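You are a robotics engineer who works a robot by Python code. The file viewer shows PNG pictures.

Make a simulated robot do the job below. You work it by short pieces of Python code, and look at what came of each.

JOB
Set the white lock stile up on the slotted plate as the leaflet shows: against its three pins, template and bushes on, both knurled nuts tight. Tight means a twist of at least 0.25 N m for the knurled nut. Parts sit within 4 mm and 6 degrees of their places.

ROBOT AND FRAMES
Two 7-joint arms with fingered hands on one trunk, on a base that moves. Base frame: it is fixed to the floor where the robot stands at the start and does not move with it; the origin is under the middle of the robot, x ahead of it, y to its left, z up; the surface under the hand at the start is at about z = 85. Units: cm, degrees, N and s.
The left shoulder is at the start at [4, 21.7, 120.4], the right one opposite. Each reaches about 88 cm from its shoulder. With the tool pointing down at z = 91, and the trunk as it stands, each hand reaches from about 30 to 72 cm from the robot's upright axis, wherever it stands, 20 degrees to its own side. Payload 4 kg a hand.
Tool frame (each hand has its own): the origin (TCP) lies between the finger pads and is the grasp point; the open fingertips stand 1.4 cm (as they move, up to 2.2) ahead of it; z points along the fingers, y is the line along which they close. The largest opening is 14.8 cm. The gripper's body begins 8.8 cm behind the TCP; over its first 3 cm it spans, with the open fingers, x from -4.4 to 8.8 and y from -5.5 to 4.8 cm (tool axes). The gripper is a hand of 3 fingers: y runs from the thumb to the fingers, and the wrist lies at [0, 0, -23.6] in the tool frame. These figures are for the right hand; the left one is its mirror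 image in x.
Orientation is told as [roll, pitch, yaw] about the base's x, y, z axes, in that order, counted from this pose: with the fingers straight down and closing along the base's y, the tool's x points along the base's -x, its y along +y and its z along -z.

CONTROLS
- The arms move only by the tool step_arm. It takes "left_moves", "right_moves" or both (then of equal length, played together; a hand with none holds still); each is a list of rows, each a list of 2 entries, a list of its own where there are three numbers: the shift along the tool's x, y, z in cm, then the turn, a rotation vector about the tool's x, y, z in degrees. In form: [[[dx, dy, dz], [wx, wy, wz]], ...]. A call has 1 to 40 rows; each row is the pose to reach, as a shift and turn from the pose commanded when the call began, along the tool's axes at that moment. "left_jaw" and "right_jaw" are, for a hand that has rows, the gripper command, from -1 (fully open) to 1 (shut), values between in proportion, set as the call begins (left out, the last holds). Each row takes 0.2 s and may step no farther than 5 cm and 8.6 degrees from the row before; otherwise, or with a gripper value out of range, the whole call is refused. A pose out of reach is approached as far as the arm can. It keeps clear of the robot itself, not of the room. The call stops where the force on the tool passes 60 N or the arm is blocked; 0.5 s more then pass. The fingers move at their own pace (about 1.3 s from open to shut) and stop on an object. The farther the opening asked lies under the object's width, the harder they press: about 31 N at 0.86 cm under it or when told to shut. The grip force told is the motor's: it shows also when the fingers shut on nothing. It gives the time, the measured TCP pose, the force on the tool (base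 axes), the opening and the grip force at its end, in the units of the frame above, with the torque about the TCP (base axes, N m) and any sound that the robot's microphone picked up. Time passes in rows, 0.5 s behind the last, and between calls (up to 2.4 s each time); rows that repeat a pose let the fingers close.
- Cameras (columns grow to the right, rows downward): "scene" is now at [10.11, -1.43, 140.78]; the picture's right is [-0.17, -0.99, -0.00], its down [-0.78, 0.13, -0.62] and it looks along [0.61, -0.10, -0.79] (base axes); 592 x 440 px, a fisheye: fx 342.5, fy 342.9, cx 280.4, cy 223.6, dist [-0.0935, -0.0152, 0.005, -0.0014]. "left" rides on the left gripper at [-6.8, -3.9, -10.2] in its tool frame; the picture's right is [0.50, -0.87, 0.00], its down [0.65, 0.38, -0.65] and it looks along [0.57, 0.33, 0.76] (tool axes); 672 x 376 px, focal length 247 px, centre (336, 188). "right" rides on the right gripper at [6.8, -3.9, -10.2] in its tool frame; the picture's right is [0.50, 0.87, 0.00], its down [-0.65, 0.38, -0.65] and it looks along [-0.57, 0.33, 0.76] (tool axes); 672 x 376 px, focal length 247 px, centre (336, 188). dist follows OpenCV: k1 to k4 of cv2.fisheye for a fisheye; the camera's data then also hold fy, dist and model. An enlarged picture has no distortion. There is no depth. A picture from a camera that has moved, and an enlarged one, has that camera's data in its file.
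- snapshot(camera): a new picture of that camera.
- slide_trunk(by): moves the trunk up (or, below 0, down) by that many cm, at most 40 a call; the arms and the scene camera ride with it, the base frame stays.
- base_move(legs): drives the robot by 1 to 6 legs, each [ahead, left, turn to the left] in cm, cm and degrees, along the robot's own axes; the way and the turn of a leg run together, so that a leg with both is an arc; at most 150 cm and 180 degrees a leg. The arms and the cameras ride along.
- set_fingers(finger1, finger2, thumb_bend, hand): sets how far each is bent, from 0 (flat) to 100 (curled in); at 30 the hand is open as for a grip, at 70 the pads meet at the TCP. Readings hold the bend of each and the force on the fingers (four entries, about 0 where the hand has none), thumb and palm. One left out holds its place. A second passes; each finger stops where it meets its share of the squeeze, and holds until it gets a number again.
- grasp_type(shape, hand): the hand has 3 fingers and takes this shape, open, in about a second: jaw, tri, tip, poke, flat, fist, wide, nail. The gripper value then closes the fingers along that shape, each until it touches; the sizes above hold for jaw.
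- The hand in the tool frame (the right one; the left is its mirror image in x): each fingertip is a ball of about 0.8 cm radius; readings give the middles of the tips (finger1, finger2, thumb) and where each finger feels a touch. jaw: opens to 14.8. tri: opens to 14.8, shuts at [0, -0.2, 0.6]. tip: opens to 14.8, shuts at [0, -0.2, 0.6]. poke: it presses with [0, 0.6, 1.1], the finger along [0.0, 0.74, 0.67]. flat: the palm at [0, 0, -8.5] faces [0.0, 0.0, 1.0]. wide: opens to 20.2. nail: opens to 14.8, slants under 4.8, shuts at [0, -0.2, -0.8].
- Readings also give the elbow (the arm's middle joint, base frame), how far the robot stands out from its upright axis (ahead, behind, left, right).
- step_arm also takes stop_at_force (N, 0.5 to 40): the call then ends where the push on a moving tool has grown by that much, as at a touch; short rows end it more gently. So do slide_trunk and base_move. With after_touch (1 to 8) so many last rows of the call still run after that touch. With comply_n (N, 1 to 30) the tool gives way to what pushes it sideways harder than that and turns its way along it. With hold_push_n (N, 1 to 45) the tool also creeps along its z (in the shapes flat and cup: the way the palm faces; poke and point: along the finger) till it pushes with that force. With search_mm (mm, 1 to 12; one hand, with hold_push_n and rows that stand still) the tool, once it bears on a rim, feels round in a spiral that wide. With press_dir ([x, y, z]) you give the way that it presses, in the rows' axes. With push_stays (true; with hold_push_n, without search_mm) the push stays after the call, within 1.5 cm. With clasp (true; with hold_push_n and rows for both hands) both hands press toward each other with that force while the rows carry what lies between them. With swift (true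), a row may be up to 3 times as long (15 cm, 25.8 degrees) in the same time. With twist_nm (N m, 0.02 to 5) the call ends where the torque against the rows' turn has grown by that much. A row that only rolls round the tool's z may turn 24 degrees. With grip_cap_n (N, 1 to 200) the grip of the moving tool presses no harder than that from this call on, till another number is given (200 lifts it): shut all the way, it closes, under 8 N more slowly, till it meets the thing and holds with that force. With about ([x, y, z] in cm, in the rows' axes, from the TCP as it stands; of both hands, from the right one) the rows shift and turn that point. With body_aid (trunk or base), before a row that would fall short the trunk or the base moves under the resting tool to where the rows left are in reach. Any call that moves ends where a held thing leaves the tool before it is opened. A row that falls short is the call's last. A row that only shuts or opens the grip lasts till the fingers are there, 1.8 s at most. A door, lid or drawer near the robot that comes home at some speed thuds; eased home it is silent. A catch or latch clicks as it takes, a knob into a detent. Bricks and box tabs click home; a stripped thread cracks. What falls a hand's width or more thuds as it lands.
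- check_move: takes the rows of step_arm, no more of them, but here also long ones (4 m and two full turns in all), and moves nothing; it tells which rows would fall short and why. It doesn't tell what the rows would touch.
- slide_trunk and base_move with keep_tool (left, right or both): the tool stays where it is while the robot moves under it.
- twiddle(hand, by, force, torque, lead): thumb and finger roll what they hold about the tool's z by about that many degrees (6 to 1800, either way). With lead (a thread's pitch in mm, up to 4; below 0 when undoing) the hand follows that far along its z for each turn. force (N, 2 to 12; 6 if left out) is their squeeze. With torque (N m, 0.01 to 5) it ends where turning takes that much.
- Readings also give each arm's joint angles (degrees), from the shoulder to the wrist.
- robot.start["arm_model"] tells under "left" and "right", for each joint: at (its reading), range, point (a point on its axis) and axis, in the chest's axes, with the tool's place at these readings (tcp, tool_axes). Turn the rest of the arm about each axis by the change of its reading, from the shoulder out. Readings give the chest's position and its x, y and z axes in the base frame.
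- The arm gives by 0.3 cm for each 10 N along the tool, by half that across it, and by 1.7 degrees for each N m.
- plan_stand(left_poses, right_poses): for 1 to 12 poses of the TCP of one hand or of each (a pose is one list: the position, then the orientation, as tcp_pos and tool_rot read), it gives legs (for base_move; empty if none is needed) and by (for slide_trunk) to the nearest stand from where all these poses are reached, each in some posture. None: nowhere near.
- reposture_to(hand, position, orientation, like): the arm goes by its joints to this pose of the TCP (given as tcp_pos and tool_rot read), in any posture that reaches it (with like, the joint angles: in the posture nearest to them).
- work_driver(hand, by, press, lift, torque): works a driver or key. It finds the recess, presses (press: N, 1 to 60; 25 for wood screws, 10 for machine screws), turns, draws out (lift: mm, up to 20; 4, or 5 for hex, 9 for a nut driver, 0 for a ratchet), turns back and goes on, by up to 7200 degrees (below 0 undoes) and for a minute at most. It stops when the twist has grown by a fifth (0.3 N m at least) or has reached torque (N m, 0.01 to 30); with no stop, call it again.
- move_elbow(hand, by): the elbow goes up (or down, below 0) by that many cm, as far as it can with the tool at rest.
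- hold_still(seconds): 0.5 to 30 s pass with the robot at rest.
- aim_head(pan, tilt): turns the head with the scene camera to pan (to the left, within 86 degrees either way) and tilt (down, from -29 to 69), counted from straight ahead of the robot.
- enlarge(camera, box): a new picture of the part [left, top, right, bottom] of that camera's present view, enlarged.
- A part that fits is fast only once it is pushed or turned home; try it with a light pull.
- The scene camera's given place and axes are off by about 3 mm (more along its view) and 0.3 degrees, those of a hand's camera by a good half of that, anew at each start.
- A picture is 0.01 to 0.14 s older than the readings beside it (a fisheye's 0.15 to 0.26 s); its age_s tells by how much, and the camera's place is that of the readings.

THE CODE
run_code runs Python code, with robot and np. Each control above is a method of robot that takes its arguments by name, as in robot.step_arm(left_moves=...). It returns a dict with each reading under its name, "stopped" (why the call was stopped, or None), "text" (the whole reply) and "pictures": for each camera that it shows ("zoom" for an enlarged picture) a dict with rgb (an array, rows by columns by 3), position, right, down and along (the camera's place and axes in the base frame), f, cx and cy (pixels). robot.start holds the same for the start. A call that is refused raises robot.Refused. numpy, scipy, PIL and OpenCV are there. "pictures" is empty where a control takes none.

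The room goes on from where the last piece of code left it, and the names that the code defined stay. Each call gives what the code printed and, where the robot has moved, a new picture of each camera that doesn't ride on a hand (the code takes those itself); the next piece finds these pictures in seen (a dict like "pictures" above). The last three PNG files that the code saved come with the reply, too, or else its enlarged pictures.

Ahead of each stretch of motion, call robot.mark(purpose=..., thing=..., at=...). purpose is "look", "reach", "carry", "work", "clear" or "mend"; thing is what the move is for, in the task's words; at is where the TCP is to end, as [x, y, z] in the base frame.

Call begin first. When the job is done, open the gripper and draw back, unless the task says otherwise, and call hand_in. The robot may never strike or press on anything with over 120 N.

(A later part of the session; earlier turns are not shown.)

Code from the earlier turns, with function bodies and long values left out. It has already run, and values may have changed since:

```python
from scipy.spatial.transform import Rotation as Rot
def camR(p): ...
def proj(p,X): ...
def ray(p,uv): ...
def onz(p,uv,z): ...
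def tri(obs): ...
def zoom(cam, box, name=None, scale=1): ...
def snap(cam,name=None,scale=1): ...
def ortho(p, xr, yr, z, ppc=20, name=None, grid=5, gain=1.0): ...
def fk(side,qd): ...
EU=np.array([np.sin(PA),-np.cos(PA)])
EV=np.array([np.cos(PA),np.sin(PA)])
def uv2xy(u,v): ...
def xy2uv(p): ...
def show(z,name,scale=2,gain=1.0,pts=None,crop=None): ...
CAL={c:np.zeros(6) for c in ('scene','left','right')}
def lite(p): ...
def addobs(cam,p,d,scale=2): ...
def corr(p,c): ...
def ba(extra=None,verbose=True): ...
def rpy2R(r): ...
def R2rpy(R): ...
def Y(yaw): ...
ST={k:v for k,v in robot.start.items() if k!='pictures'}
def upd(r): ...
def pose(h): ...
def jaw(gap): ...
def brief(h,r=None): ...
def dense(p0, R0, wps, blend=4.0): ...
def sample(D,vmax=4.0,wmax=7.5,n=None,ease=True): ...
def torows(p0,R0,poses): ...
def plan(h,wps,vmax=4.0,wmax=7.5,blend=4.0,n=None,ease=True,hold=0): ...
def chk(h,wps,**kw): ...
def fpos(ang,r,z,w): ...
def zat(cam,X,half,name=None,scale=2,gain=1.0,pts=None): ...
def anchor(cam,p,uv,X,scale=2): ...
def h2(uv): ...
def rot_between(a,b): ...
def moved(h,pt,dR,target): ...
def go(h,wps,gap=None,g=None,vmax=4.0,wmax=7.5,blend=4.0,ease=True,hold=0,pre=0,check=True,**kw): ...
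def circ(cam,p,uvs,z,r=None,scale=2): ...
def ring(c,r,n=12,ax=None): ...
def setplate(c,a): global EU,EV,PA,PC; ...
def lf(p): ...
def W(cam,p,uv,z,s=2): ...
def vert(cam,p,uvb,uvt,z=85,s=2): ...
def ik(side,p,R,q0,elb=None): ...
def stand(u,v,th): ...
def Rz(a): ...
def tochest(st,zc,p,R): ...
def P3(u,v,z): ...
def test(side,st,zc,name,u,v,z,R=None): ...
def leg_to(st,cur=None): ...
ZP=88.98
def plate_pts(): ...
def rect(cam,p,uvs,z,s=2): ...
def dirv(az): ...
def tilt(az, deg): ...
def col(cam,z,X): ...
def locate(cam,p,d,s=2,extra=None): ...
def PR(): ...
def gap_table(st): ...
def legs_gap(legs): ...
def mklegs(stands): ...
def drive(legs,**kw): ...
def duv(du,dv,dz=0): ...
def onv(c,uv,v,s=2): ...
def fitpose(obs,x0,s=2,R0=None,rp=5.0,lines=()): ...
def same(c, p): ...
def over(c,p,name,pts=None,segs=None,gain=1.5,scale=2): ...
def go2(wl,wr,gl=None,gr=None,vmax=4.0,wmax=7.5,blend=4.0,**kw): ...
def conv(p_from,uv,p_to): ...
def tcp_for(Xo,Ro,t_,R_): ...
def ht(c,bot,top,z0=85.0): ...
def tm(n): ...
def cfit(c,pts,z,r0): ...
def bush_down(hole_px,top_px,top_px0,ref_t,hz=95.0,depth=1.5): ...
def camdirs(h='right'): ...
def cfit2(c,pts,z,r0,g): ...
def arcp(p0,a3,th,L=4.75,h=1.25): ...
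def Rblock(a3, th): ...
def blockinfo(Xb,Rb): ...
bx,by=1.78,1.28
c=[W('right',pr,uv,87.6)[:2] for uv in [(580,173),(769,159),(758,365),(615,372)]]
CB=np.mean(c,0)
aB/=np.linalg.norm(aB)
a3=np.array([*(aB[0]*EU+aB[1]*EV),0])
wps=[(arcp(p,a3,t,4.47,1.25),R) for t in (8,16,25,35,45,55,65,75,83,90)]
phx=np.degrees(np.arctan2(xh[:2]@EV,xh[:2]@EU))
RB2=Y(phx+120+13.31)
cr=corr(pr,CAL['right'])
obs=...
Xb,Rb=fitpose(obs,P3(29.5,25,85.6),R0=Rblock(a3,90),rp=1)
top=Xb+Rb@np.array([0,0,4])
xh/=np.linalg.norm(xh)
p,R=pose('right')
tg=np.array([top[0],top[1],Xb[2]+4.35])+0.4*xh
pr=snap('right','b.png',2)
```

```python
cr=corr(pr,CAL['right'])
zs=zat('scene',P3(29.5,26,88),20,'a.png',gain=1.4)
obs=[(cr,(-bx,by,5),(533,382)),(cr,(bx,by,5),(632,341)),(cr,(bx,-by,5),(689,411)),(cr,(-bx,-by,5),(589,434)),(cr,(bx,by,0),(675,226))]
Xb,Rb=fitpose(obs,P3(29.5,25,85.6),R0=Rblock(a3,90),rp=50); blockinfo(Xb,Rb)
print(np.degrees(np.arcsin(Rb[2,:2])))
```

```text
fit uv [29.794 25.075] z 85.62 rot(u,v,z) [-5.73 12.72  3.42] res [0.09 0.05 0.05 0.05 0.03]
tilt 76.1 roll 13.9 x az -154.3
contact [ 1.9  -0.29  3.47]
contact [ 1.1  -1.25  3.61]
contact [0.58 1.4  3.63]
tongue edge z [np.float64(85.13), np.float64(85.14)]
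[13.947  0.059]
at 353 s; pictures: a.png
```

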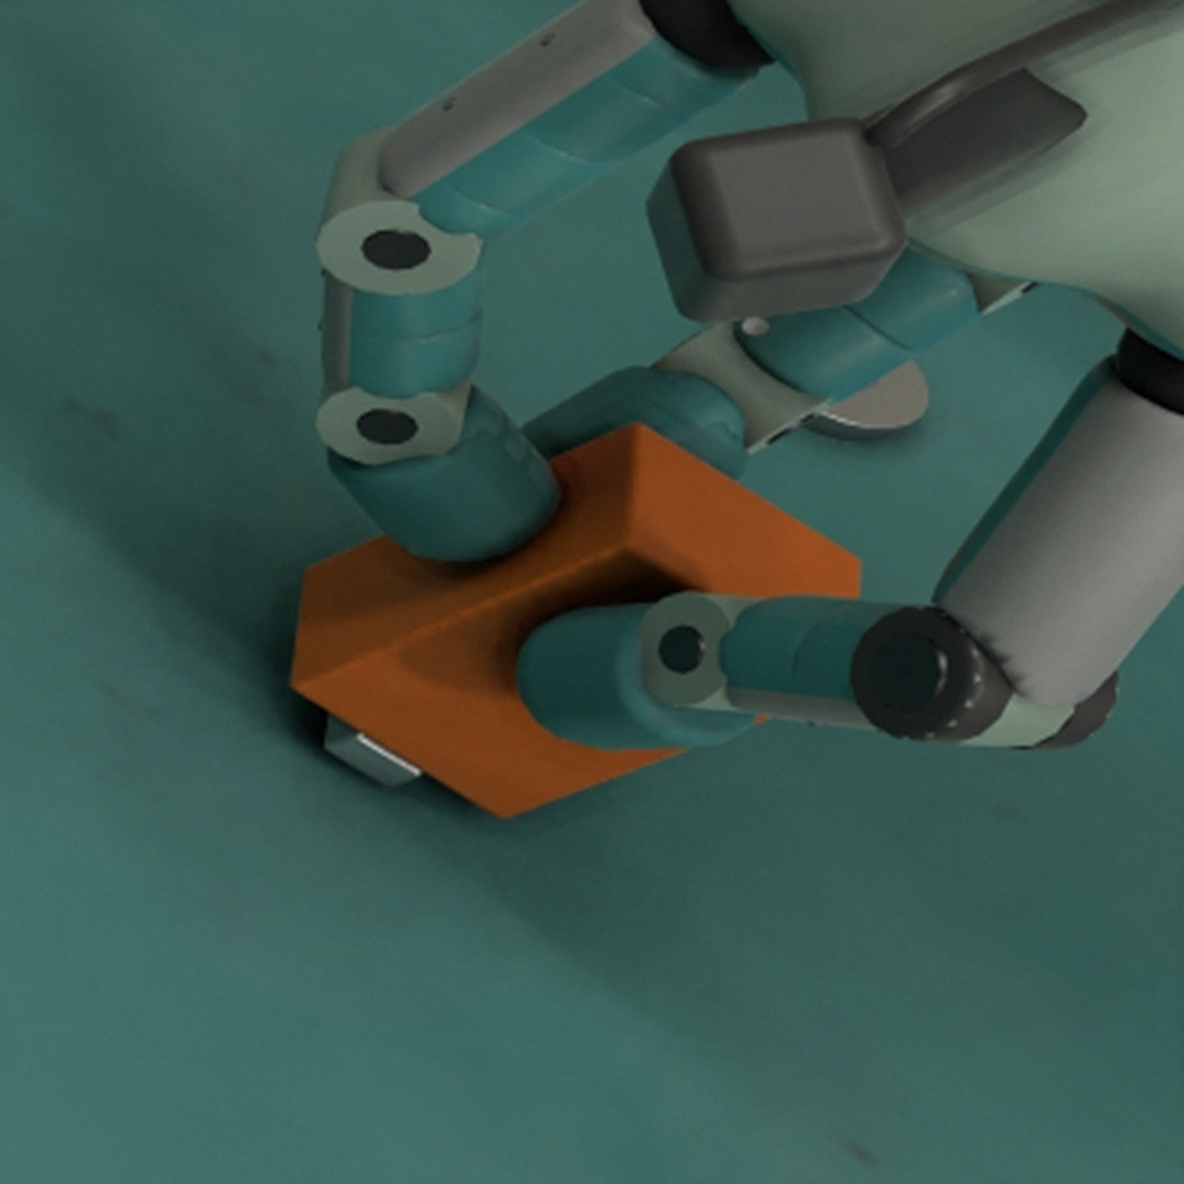

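```python
p,R=pose('right'); B_t=R.T@(Xb-p); B_R=R.T@Rb
st=np.array(ST['robot x, y, heading'])
for res in (0,5):
    Rt_=Rot.from_rotvec(np.radians(-res)*np.array([*EV,0])).as_matrix()@PR()
    wf=tcp_for(P3(12.52,-7.0,ZP),Rt_,B_t,B_R); print(xy2uv(wf[0]),wf[0][2],wf[1][:,2].round(2))
    test('right',st,121.4,'slot',*xy2uv(wf[0]),wf[0][2],wf[1])
def Rm(yaw,res): return Rz(yaw)@Rot.from_rotvec(np.radians(-res)*np.array([*EV,0])).as_matrix()@PR()
wf=tcp_for(P3(12.52,-7.05,ZP+1.3),PR(),B_t,B_R)
w1=tcp_for(P3(27,20,95),Rm(-125,14),B_t,B_R)
w2=tcp_for(P3(20,8,99.5),Rm(-70,12),B_t,B_R)
w3=tcp_for(P3(13.5,-4.5,99.5),Rm(-15,4),B_t,B_R)
w4=tcp_for(P3(12.52,-7.6,96.5),PR(),B_t,B_R)
wps=[(p+[0,0,3],R),w1,w2,w3,w4,wf]
rr=chk('right',wps,vmax=3.0,wmax=7,blend=2.5)
```

```text
[14.236 -7.207] 92.75668711935835 [-0.06  0.24 -0.97]
slot chest [ 29. -37. -28.] q [ 133.   95. -145.  142. -135.   88.   78.] err 1.1
[13.9   -7.207] 92.8918416627247 [-0.04  0.15 -0.99]
slot chest [ 29. -37. -28.] q [  70.   89.  -83.  142. -133.   91.   81.] err 0.0
27 right hand would fall short: row 24, 25, 26, 27 (row 24: joint 4 at its end (1 is at the shoulder); short by 2.3 cm and 7.0 degrees; the last pose is in reach with the trunk moved by 5.0 cm; with body_aid the robot looks for a place from which the rows are in reach)
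right fingertips at the last pose, as now bent (base frame): [[50.4, -33.2, 93.8], [48.7, -32.2, 93.9], [52.0, -30.9, 94.0]]
at 353 s; pictures: scene
```

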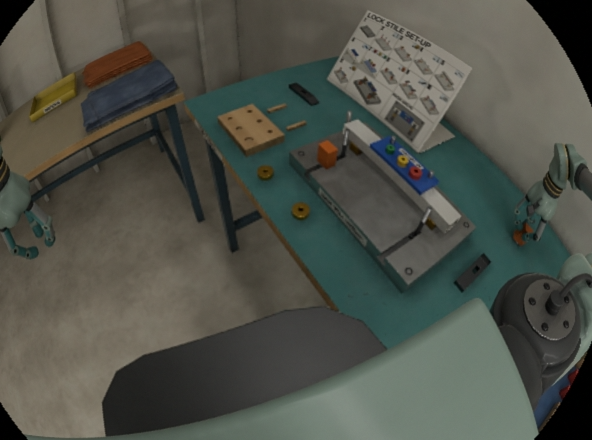

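```python
p,R=pose('right')
r=go('right',[(p+[0,0,5],R)],vmax=1.5)
assert ST['right_grip_force']>10
r=drive(mklegs([stand(39,-56,80)]))
pr=snap('right','b.png',2)
```

```text
right t 354.8 pos [85.27, -39.61, 94.86] rot [0.0, 0.1, -24.0] F [0.6, -0.3, -3.1] T [0.05, 0.03, 0.03] gap 3.04 grip 31.2 stopped None
   tips [[0.63, 0.39, 0.09], [-1.37, 1.02, 0.31], [-0.03, -2.1, 0.4]] ff [11.6, 31.2, 0.0, 0.1, 29.1, 0.0] q [69.3, 107.2, -83.4, 83.5, -109.8, 92.5, 155.5]
   > right_touch: [[0.13, 0.27, 0.34], [-1.11, 0.61, 0.44], [-0.23, -1.81, 0.37]]
   > right joints allow a turn about the tool's z of: [20.0, -330.0]
   > stops so far: 1
[[-3.13, 6.78, -0.09]] ([(np.float64(5.6), np.float64(12.6))], array([ 39.001, -55.998]), np.float64(80.00145299245872))
right t 356.6 pos [78.6, -42.96, 94.65] rot [-0.3, 0.2, -24.2] F [0.5, 0.3, -3.5] T [0.04, 0.01, -0.01] gap 3.05 grip 31.0 stopped None
   tips [[0.63, 0.39, 0.09], [-1.37, 1.02, 0.31], [-0.03, -2.14, 0.27]] ff [9.3, 32.5, 0.1, 0.1, 29.9, 0.0] q [69.3, 107.0, -83.4, 83.1, -109.8, 92.5, 155.5]
   > right_touch: [[0.17, 0.21, 0.31], [-1.05, 0.51, 0.37], [-0.17, -1.83, 0.33]]
   > stops so far: 1
[8.24, -67.65, 93.2] [ 38.752 -56.262] th 79.9 gap 12.8 R [30.922 17.891] L [-11.78  -74.182]
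at 357 s; pictures: scene, b.png
```

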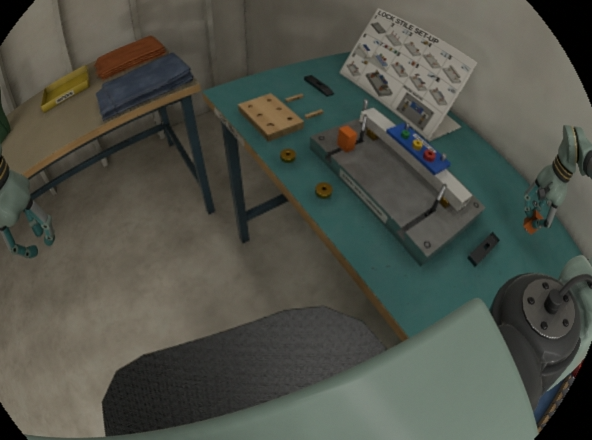

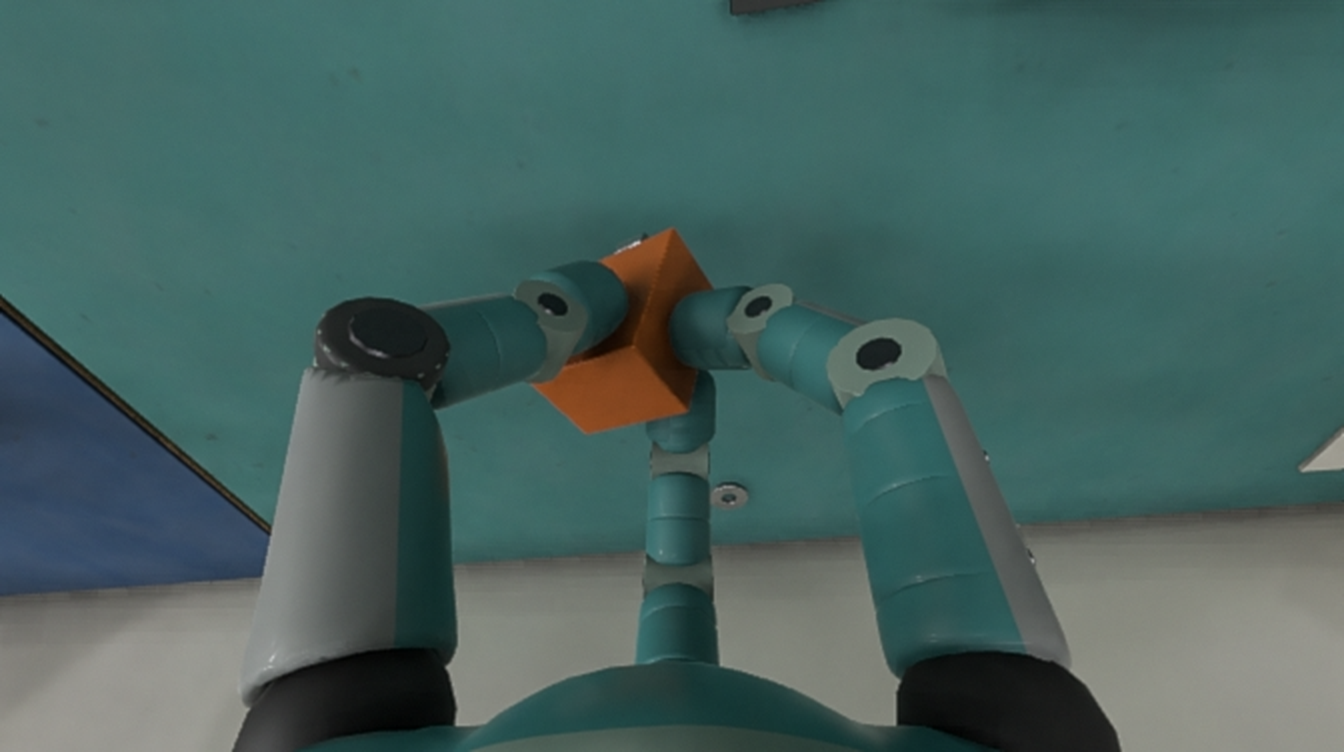

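```python
p,R=pose('right'); cr=corr(pr,CAL['right'])
def joint_from_px(c,uv,finger,p,R,off=0.9):
    o,d=ray(c,h2(uv)); o=R.T@(o-p); d=R.T@d
    n={'thumb':np.array([1.,0,0]),'f1':np.array([0.5,-0.866,0])}[finger]
    t=(off-o@n)/(d@n); return o+t*d-off*n
kn=joint_from_px(cr,(388,330),'thumb',p,R,1.0); dj=joint_from_px(cr,(552,303),'thumb',p,R,0.8); print(kn,dj)
obs=[(cr,(-bx,by,5),(531,383)),(cr,(bx,by,5),(632,344)),(cr,(bx,-by,5),(688,412)),(cr,(-bx,-by,5),(587,434)),(cr,(bx,by,0),(672,228))]
Xb,Rb=fitpose(obs,p-[0,0,4],R0=Rblock(a3,90),rp=50); B_t=R.T@(Xb-p); B_R=R.T@Rb
def clear_bolt(pp,RR,pts,bolt=(12.5,-2.0)):
    out=[]
    for a,b in zip(pts[:-1],pts[1:]):
        for s in np.linspace(0,1,12):
            x=pp+RR@(a+s*(b-a)); dxy=max(np.linalg.norm(xy2uv(x)-bolt)-0.5,0); dz=max(x[2]-96.75,0); out.append(np.hypot(dxy,dz)-1.05)
    return round(min(out),2)
th=[np.array([0,-2.1,0.3]),dj,kn,np.array([0,-3.5,-9.5])]
for v in (-7,-8,-8.5,-9,-9.5):
    pp,RR=tcp_for(P3(12.52,v,ZP),PR(),B_t,B_R); print(v,xy2uv(pp+RR@kn),(pp+RR@kn)[2].round(1),clear_bolt(pp,RR,th))
```

```text
[-0.    -5.559 -4.209] [-0.    -3.422 -1.517]
  fit uv [31.85  18.133] z 90.41 rot(u,v,z) [-6.54 11.66  2.19] res [0.07 0.05 0.04 0.04 0.02]
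-7 [12.833 -2.079] 97.5 -0.8
-8 [12.833 -3.079] 97.5 -0.1
-8.5 [12.833 -3.579] 97.5 0.3
-9 [12.833 -4.079] 97.5 0.72
-9.5 [12.833 -4.579] 97.5 1.18
at 357 s; pictures: none, as the robot has not moved
```

```python
wf=tcp_for(P3(12.52,-9.4,ZP+1.3),PR(),B_t,B_R)
w1=tcp_for(P3(29,10,95),Rm(-120,13),B_t,B_R)
w2=tcp_for(P3(24,-3,97),Rm(-65,10),B_t,B_R)
w3=tcp_for(P3(15,-9.8,96.5),Rm(-15,3),B_t,B_R)
w4=tcp_for(P3(12.52,-9.6,93.5),PR(),B_t,B_R)
wps=[w1,w2,w3,w4,wf]
ps=sample(dense(p,R,wps,2.5),3.0,7,None,True)
f2=[np.array([-1.37,1.02,0.3]),np.array([-2.6,1.7,-1.5]),np.array([-4.5,2.8,-4.2])]; f1=[np.array([0.63,0.39,0.1]),np.array([2.0,1.1,-1.5]),np.array([3.9,2.3,-4.2])]
print([min(clear_bolt(a,b,th),clear_bolt(a,b,f2),clear_bolt(a,b,f1)) for a,b in ps])
r=go('right',wps,vmax=3.0,wmax=7,blend=2.5)
pr=snap('right','b.png',2)
zs=zat('scene',P3(12.5,-8.5,92),26,'a.png',gain=1.5)
```

```text
[np.float64(20.88), np.float64(19.51), np.float64(18.07), np.float64(16.88), np.float64(15.94), np.float64(15.25), np.float64(14.64), np.float64(14.22), np.float64(13.77), np.float64(12.46), np.float64(11.27), np.float64(10.31), np.float64(9.69), np.float64(9.43), np.float64(9.05), np.float64(8.59), np.float64(8.25), np.float64(8.08), np.float64(7.51), np.float64(6.92), np.float64(6.61), np.float64(6.17), np.float64(5.0), np.float64(3.65), np.float64(2.39), np.float64(1.77)]
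right t 362.4 pos [47.99, -33.37, 94.29] rot [-5.7, -12.5, 132.0] F [1.0, 0.1, -3.4] T [-0.05, -0.02, 0.0] gap 3.04 grip 30.8 stopped None
   tips [[0.52, 0.44, 0.21], [-1.34, 1.07, 0.33], [-0.03, -2.14, 0.27]] ff [6.6, 32.4, 0.0, 0.0, 30.9, 0.0] q [49.9, 96.6, -61.3, 135.6, -124.3, 79.1, 71.9]
   > right_touch: [[0.18, 0.24, 0.4], [-1.13, 0.71, 0.42], [-0.18, -1.83, 0.26]]
   > right joints allow a turn about the tool's z of: [100.0, -240.0]
   > stops so far: 1
at 362 s; pictures: scene, b.png, a.png
```

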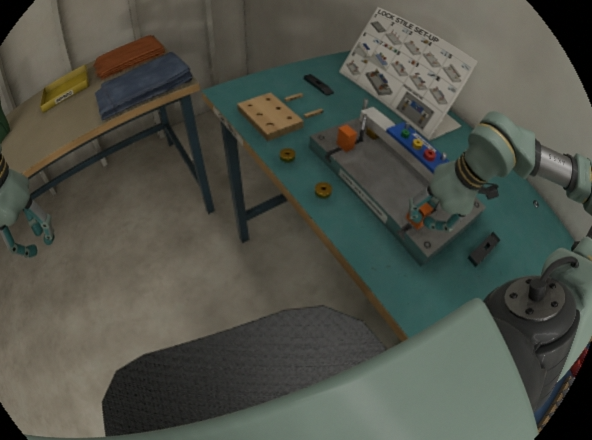

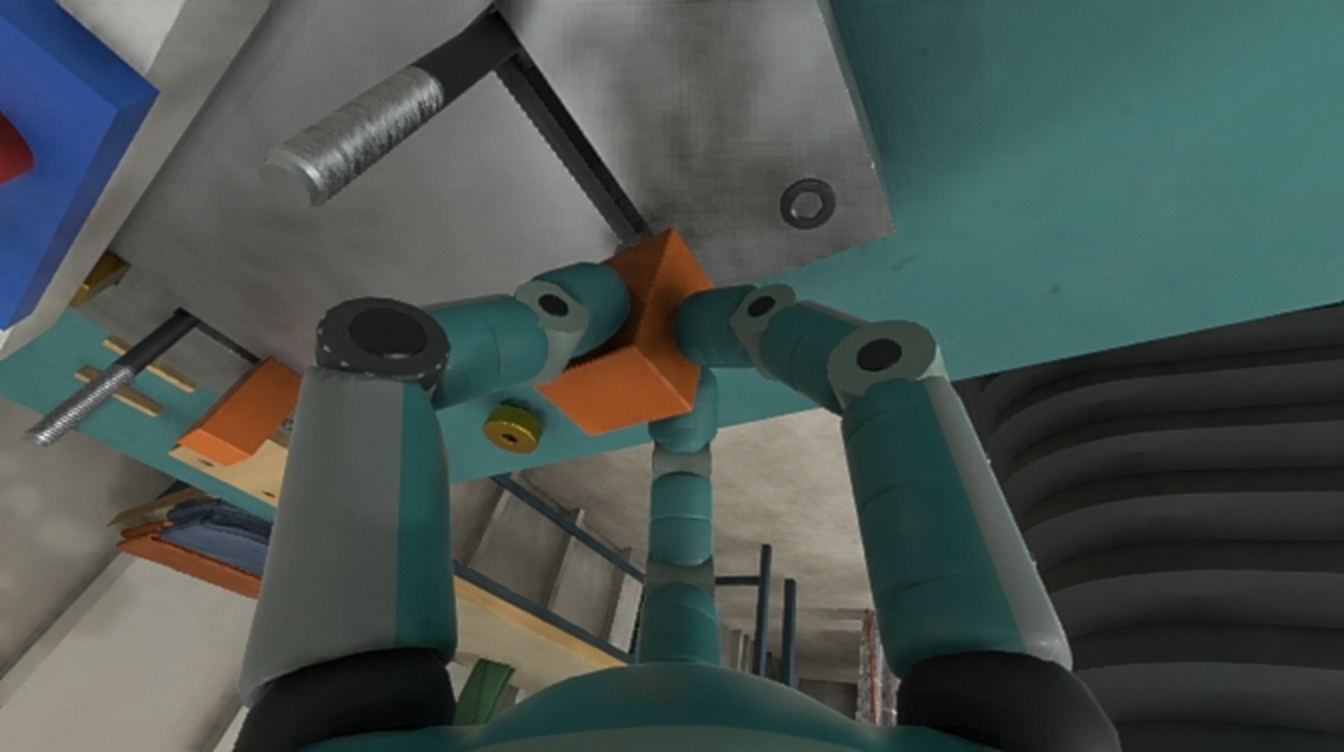

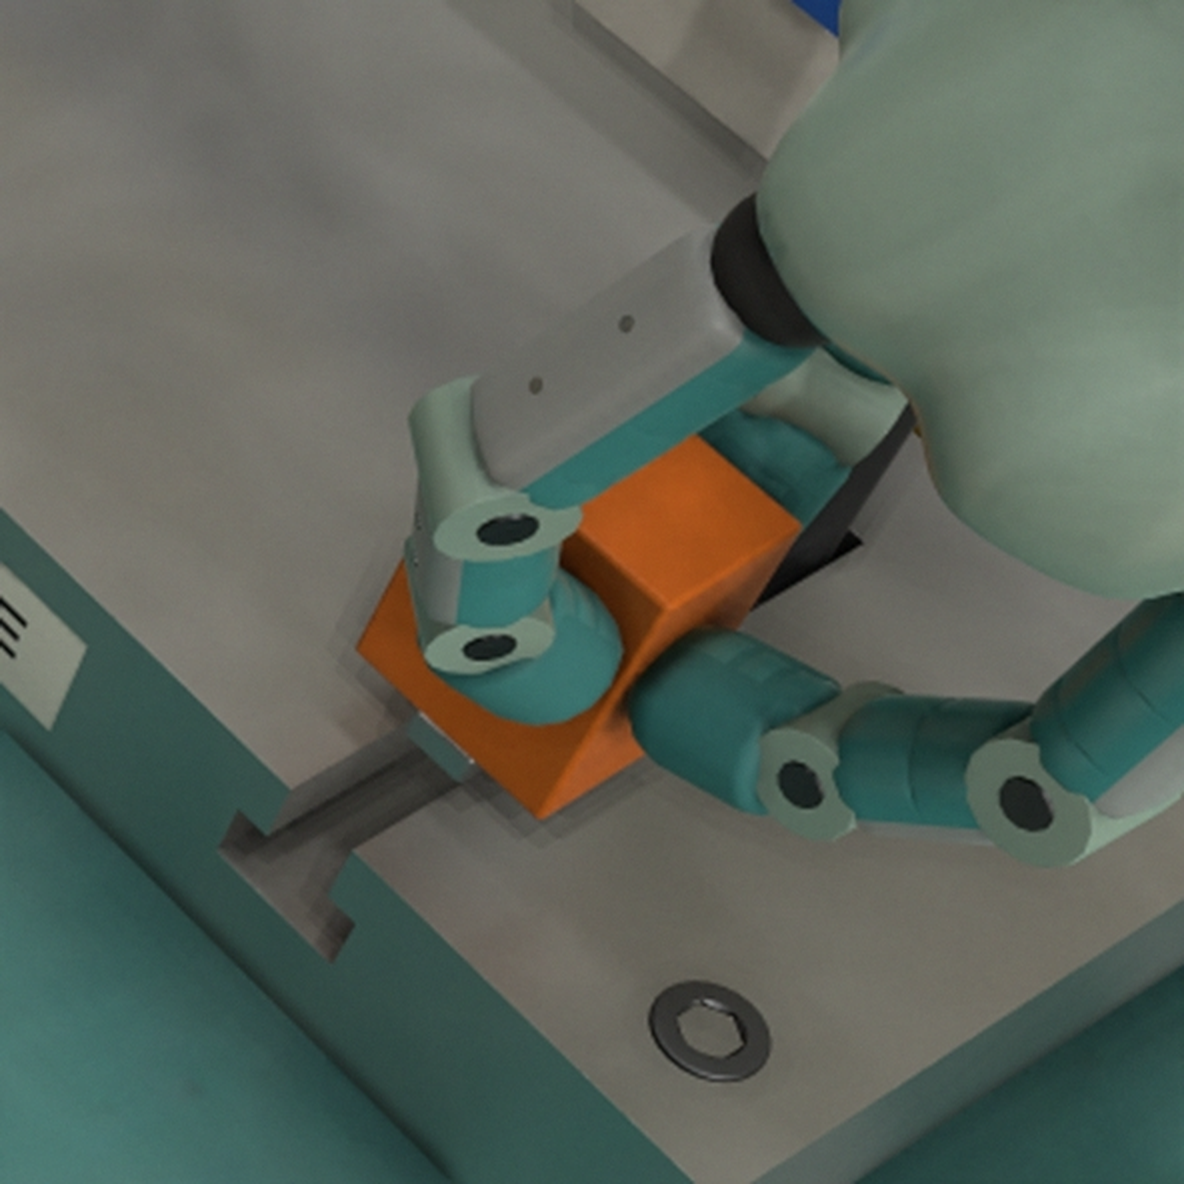

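```python
czs=locate('scene',zs,{'sNR':(710,1031),'moR_L':(290,790),'moR_R':(353,851),'slR_R':(863,542)})
cr=locate('right',pr,{'sNR':(807,203),'cNR':(894,233),'slL_R':(181,307)},extra=[(P3(8.02,1.09,95),(118,110))])
obs=[(cr,(bx,by,5),(634,345)),(cr,(bx,-by,5),(692,412)),(cr,(-bx,-by,5),(590,436)),(cr,(bx,by,0),(671,228)),(cr,(-bx,by,5),(535,385)),
 (czs,(bx,by,5),(803,526)),(czs,(bx,-by,5),(670,611)),(czs,(bx,-by,0),(541,819)),(czs,(-bx,-by,0),(356,649))]
Xb,Rb=fitpose(obs,P3(12.5,-9.4,90.2),rp=10)
for uv in [(523,52),(648,232),(497,75),(618,242)]: print('slot edge',xy2uv(onz(cr,h2(uv),ZP)))
print('bolt top',xy2uv(onz(cr,h2((287,184)),96.72)))
```

```text
locate scene [-0.    0.04  0.02 -0.03  0.02  0.1 ] res 0.022
  locate right [-0.09  0.02 -0.24 -0.03  0.37  0.3 ] res 0.077
  fit uv [12.879 -9.367] z 90.59 rot(u,v,z) [1.2  0.49 0.75] res [0.06 0.05 0.06 0.05 0.1  0.05 0.03 0.04 0.04]
slot edge [12.99  -2.492]
slot edge [12.963 -8.583]
slot edge [11.887 -2.51 ]
slot edge [11.752 -8.438]
bolt top [12.161 -1.808]
at 362 s; pictures: none, as the robot has not moved
```

```python
X1,R1=fitpose(obs[:5],P3(12.5,-9.4,90.2),rp=10); X2,R2=fitpose(obs[5:],P3(12.5,-9.4,90.2),rp=3)
pn,Rn=moved('right',Xb,PR()@Rb.T,P3(12.50,-9.3,ZP+0.9))
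r=go('right',[(pn,Rn),(pn-[0,0,1.05],Rn)],vmax=0.24,wmax=1.5,blend=0.05,ease=False,stop_at_force=6)
pr=snap('right','b.png',2)
zs=zat('scene',P3(12.5,-8.5,92),26,'a.png',gain=1.5)
```

```text
fit uv [12.778 -9.473] z 90.51 rot(u,v,z) [0.64 0.69 0.83] res [0.05 0.05 0.06 0.03 0.09]
  fit uv [12.647 -8.78 ] z 89.91 rot(u,v,z) [1.22 0.7  1.15] res [0.   0.   0.01 0.01]
right t 365.1 pos [48.06, -32.87, 92.66] rot [-4.4, -12.4, 130.8] F [-1.0, -0.6, -0.5] T [-0.04, 0.0, -0.02] gap 3.04 grip 31.1 stopped stopped in row 8 (right hand): the force on the tool changed by as much as was asked; the commanded pose now lies on the row's line, as far along as the tool got
   tips [[0.73, 0.56, 0.27], [-1.34, 1.07, 0.33], [-0.03, -2.14, 0.27]] ff [6.5, 32.4, 0.0, 0.0, 30.8, 0.1] q [48.5, 95.1, -62.6, 133.3, -124.5, 77.2, 72.7]
   > right_touch: [[0.2, 0.34, 0.38], [-1.03, 0.7, 0.29], [-0.15, -1.81, 0.3]]
   > right joints allow a turn about the tool's z of: [100.0, -240.0]
   > stops so far: 1
   > stopped in row 8 (right hand): the force on the tool changed by as much as was asked; the commanded pose now lies on the row's line, as far along as the tool got
at 365 s; pictures: scene, b.png, a.png
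```

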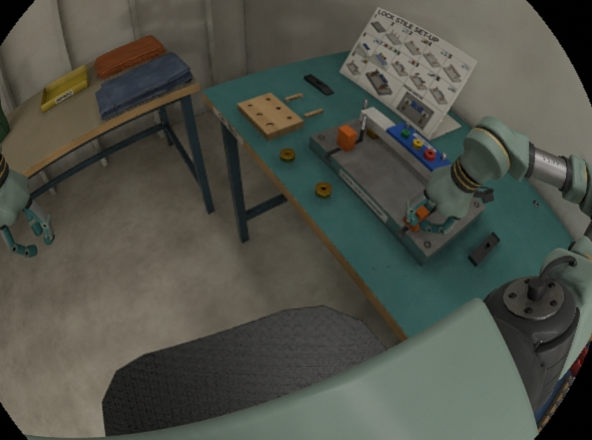

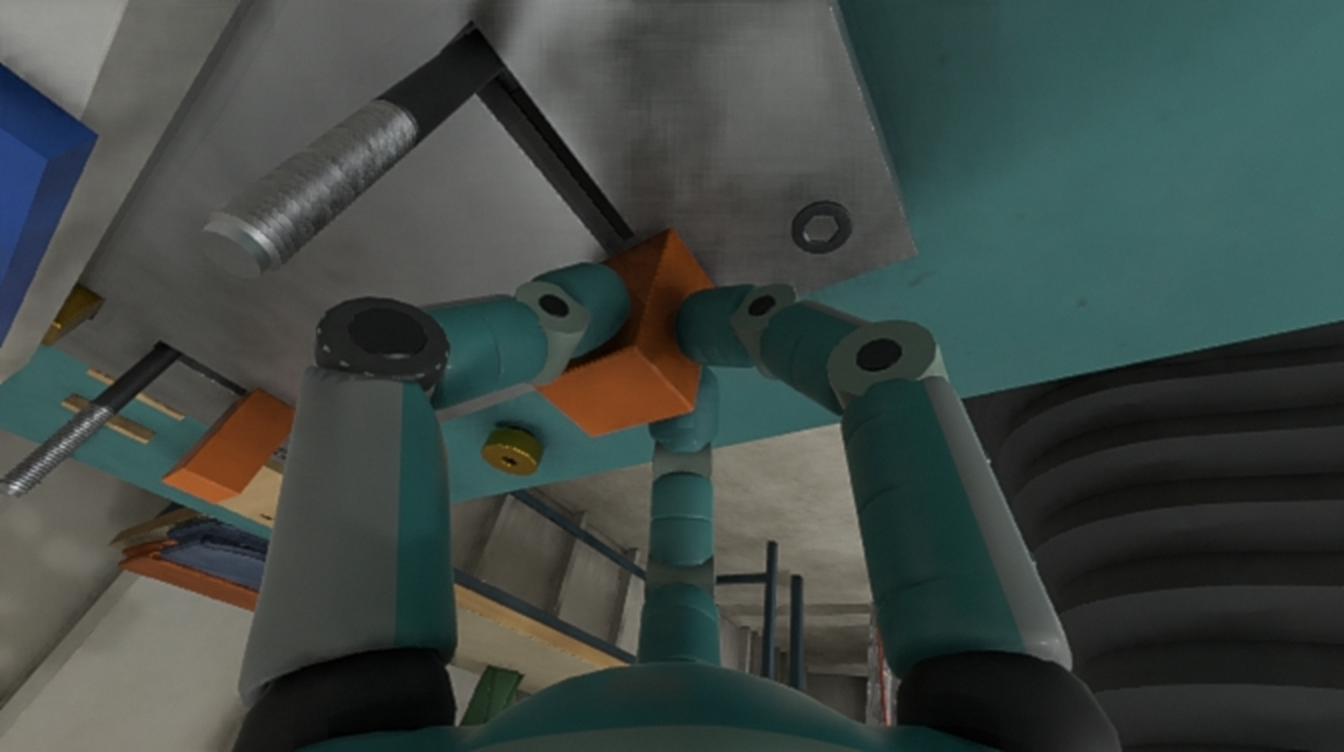

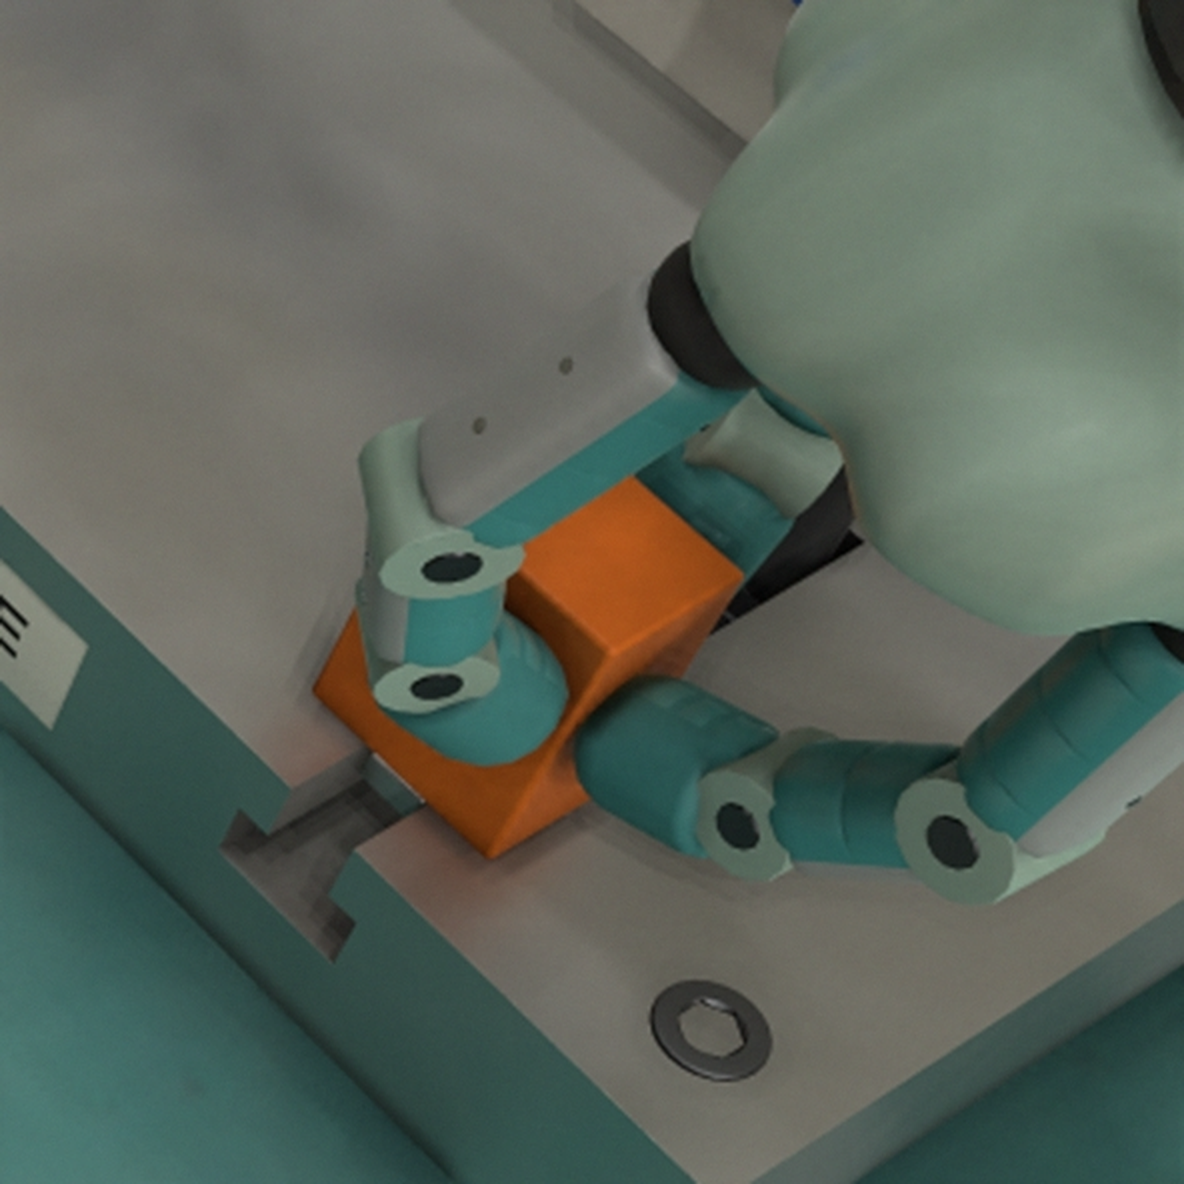

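```python
czs=locate('scene',zs,{'sNR':(710,1031),'moR_L':(290,790),'moR_R':(353,851),'slR_R':(863,542)})
cb=np.mean([xy2uv(onz(czs,h2(uv),ZP)) for uv in [(492,859),(312,690)]],0)+[0,1.25]; print('block',cb)
p,R=pose('right'); Xh=p+R@B_t; off=xy2uv(Xh)-cb; print('hand frame offset',off)
robot.mark(purpose="work", thing="orange heel block", at=P3(12.9,-6.7,91.9).round(1).tolist())
b0=xy2uv(Xh)
w1=(P3(b0[0]+0.35,b0[1],91.9),Y(133.3)); w2=(P3(b0[0]+0.35,-7.0+off[1]+0.3,91.9),Y(133.3))
r=go('right',[w1,w2],gap=3.8,pre=2,vmax=0.4,wmax=3,blend=0.2,stop_at_force=6)
pr=snap('right','b.png',2)
zs=zat('scene',P3(12.5,-8.5,92),26,'a.png',gain=1.5)
```

```text
locate scene [ 0.01  0.04  0.03 -0.03  0.02  0.11] res 0.023
block [12.527 -9.183]
hand frame offset [-0.333 -0.295]
right t 368.1 pos [47.91, -32.07, 91.97] rot [-0.3, -0.8, 133.1] F [1.5, -6.4, 1.5] T [-0.04, -0.04, -0.02] gap 3.6 grip 0.0 stopped stopped in row 9 (right hand): the force on the tool changed by as much as was asked; the commanded pose now lies on the row's line, as far along as the tool got
   tips [[1.2, 0.86, 0.34], [-1.56, 1.26, 0.38], [0.06, -2.56, 0.31]] ff [6.5, 0.1, 0.0, 0.0, 1.0, 0.0] q [51.7, 83.7, -59.1, 126.0, -130.1, 103.2, 59.4]
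   > right_touch: [[0.71, 0.62, 0.38], -, [-0.28, -1.89, 0.31]]
   > right joints allow a turn about the tool's z of: [110.0, -230.0]
   > stops so far: 1
   > stopped in row 9 (right hand): the force on the tool changed by as much as was asked; the commanded pose now lies on the row's line, as far along as the tool got
at 368 s; pictures: scene, b.png, a.png
```

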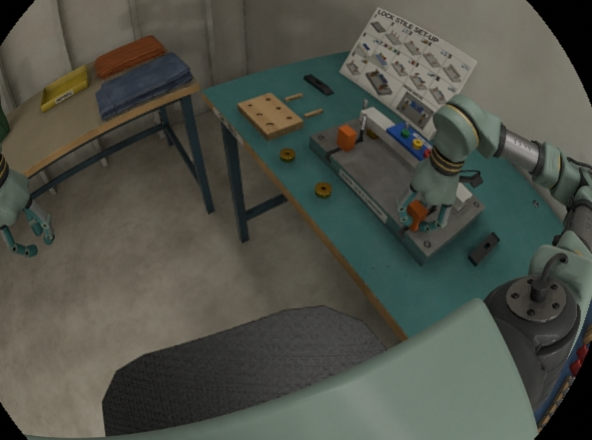

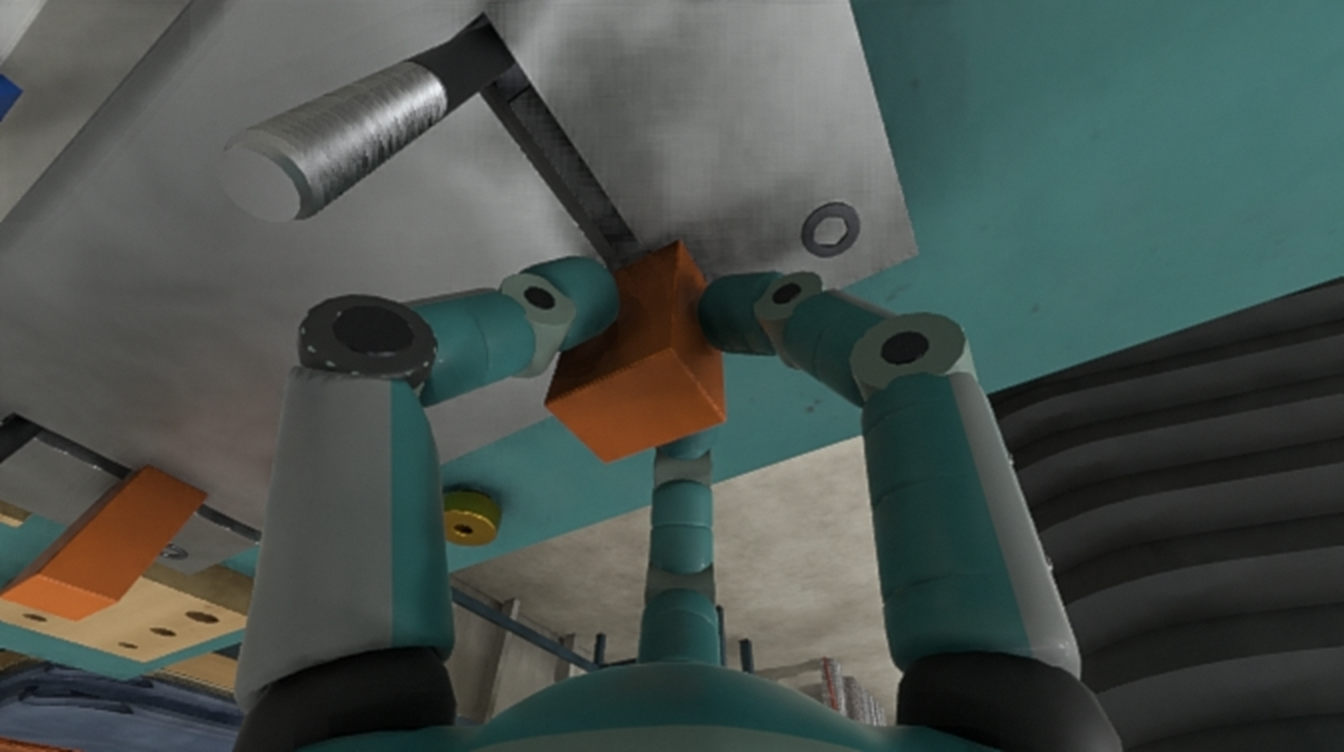

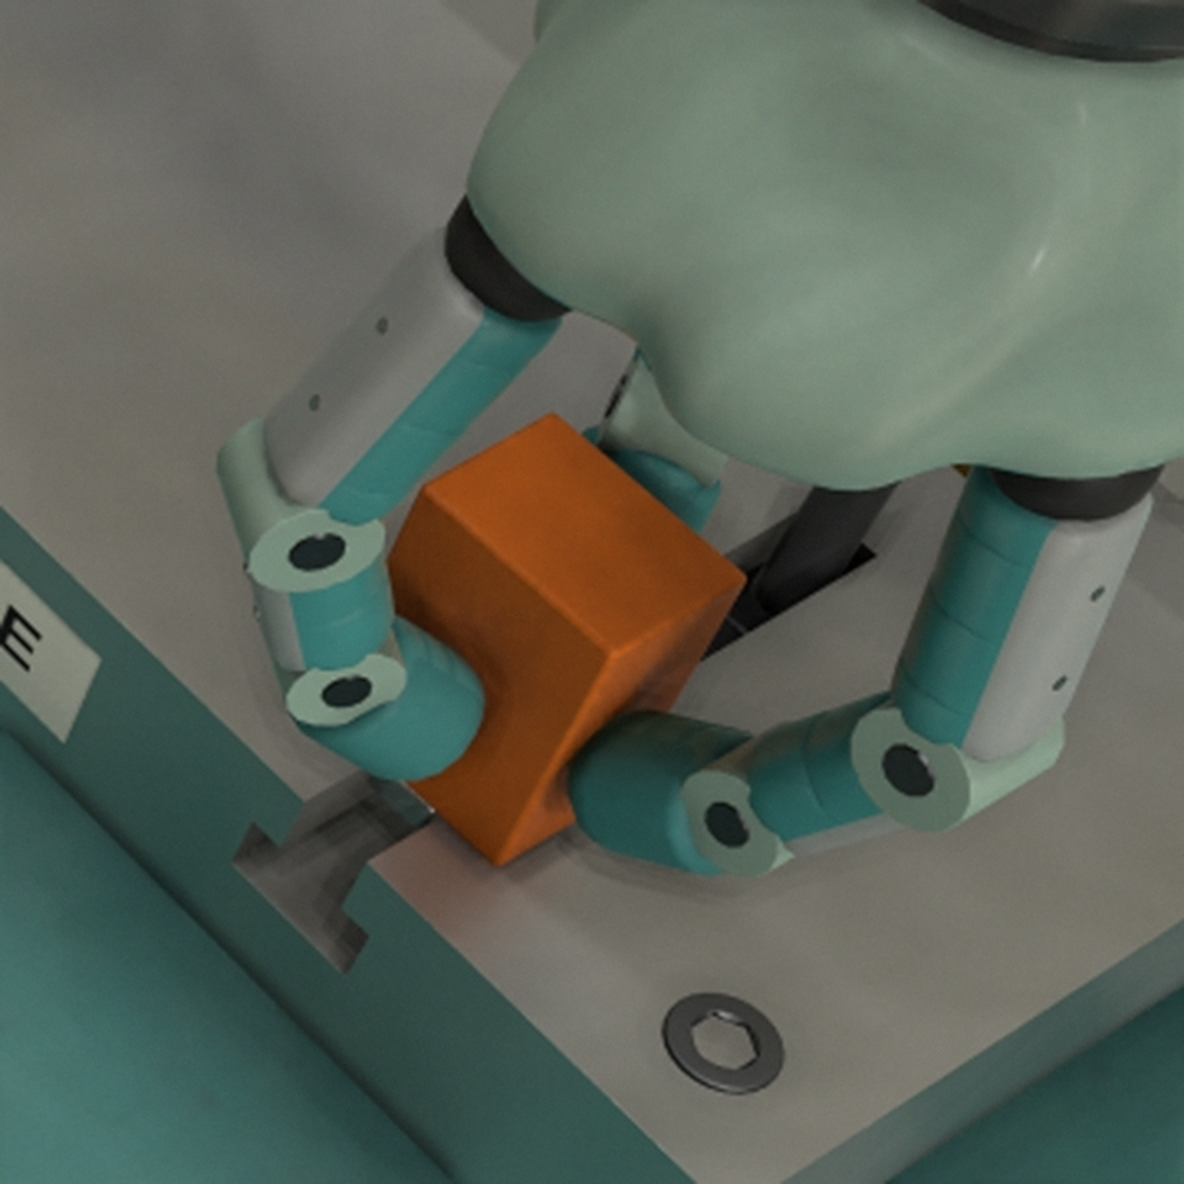

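```python
p,R=pose('right'); print(xy2uv(p))
ob=np.array([12.52,-9.2])+off
r=go('right',[(P3(ob[0]+0.45,ob[1]+0.3,91.9),Y(133.3))],gap=5.2,pre=4,vmax=0.3,ease=False)
pr=snap('right','b.png',2)
```

```text
[13.259 -9.468]
right t 370.7 pos [47.93, -31.12, 92.09] rot [0.1, -0.2, 133.1] F [0.8, 0.3, 0.2] T [-0.03, -0.01, -0.03] gap 5.27 grip 0.1 stopped None
   tips [[3.0, 1.73, 0.6], [-2.9, 1.69, 0.55], [-0.09, -3.39, 0.6]] ff [0.1, 0.1, 0.0, 0.0, 0.1, 0.1] q [52.5, 82.1, -59.2, 124.0, -130.9, 105.4, 57.6]
   > right joints allow a turn about the tool's z of: [140.0, -230.0]
   > stops so far: 1
at 371 s; pictures: scene, b.png
```

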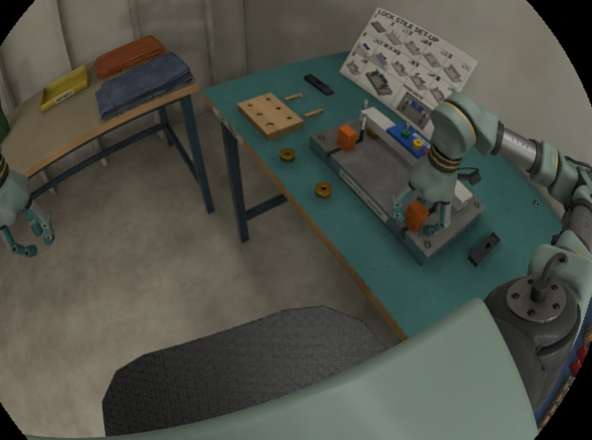

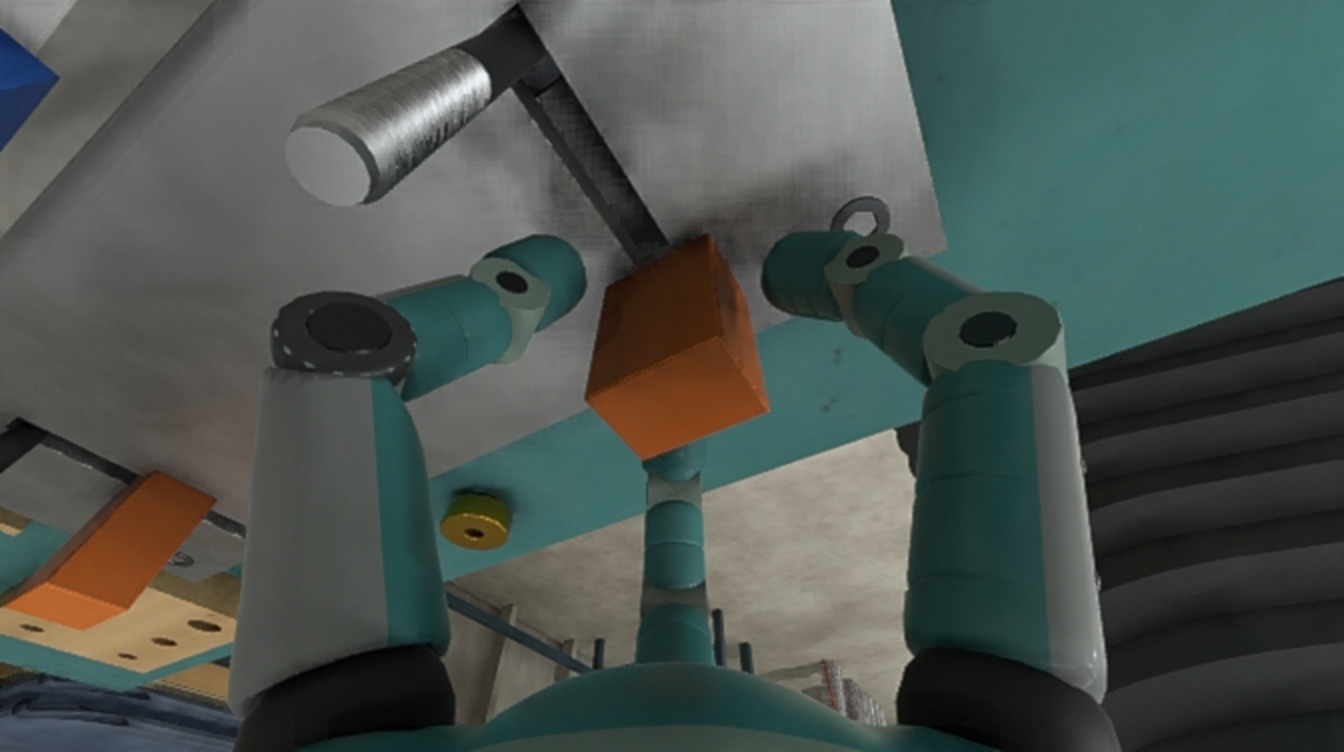

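```python
cr=corr(pr,CAL['right']); p,R=pose('right')
obs=[(cr,(-bx,by,5),(586,401)),(cr,(bx,by,5),(724,334)),(cr,(bx,-by,5),(770,411)),(cr,(-bx,-by,5),(641,461)),(cr,(bx,by,0),(709,235)),(cr,(-bx,by,0),(607,288))]
Xb,Rb=fitpose(obs,P3(12.5,-9.2,ZP),rp=1); ob=xy2uv(Xb); print(xy2uv(p),W('right',pr,(517,5),ZP))
zt=Xb[2]+2.75
r=go('right',[(P3(ob[0]+0.15,ob[1]+0.9,zt),Y(140)),(P3(ob[0]+0.15,ob[1]+1.6,zt),Y(153)),(P3(ob[0]+0.15,ob[1]+2.15+1.3,zt),Y(153))],vmax=0.35,wmax=4,blend=0.2,stop_at_force=6)
pr=snap('right','b.png',2)
zs=zat('scene',P3(12.5,-8.5,92),26,'a.png',gain=1.5)
```

```text
fit uv [12.308 -9.495] z 88.87 rot(u,v,z) [-0.64  0.71 -0.54] res [0.07 0.04 0.03 0.06 0.02 0.03]
[12.339 -9.229] [12.98 -1.47 88.98]
right t 373.7 pos [51.07, -30.45, 91.54] rot [-0.1, -0.4, 153.2] F [-1.7, 0.0, 0.1] T [0.01, 0.0, -0.02] gap 5.25 grip 0.0 stopped None
   tips [[3.0, 1.73, 0.6], [-2.87, 1.63, 0.61], [-0.09, -3.39, 0.6]] ff [0.0, 1.0, 0.0, 0.0, 0.0, 0.0] q [52.2, 84.6, -60.3, 119.0, -128.3, 101.3, 32.6]
   > right_touch: [-, [-2.37, 1.27, 0.64], -]
   > right joints allow a turn about the tool's z of: [140.0, -200.0]
   > stops so far: 1
at 374 s; pictures: scene, b.png, a.png
```

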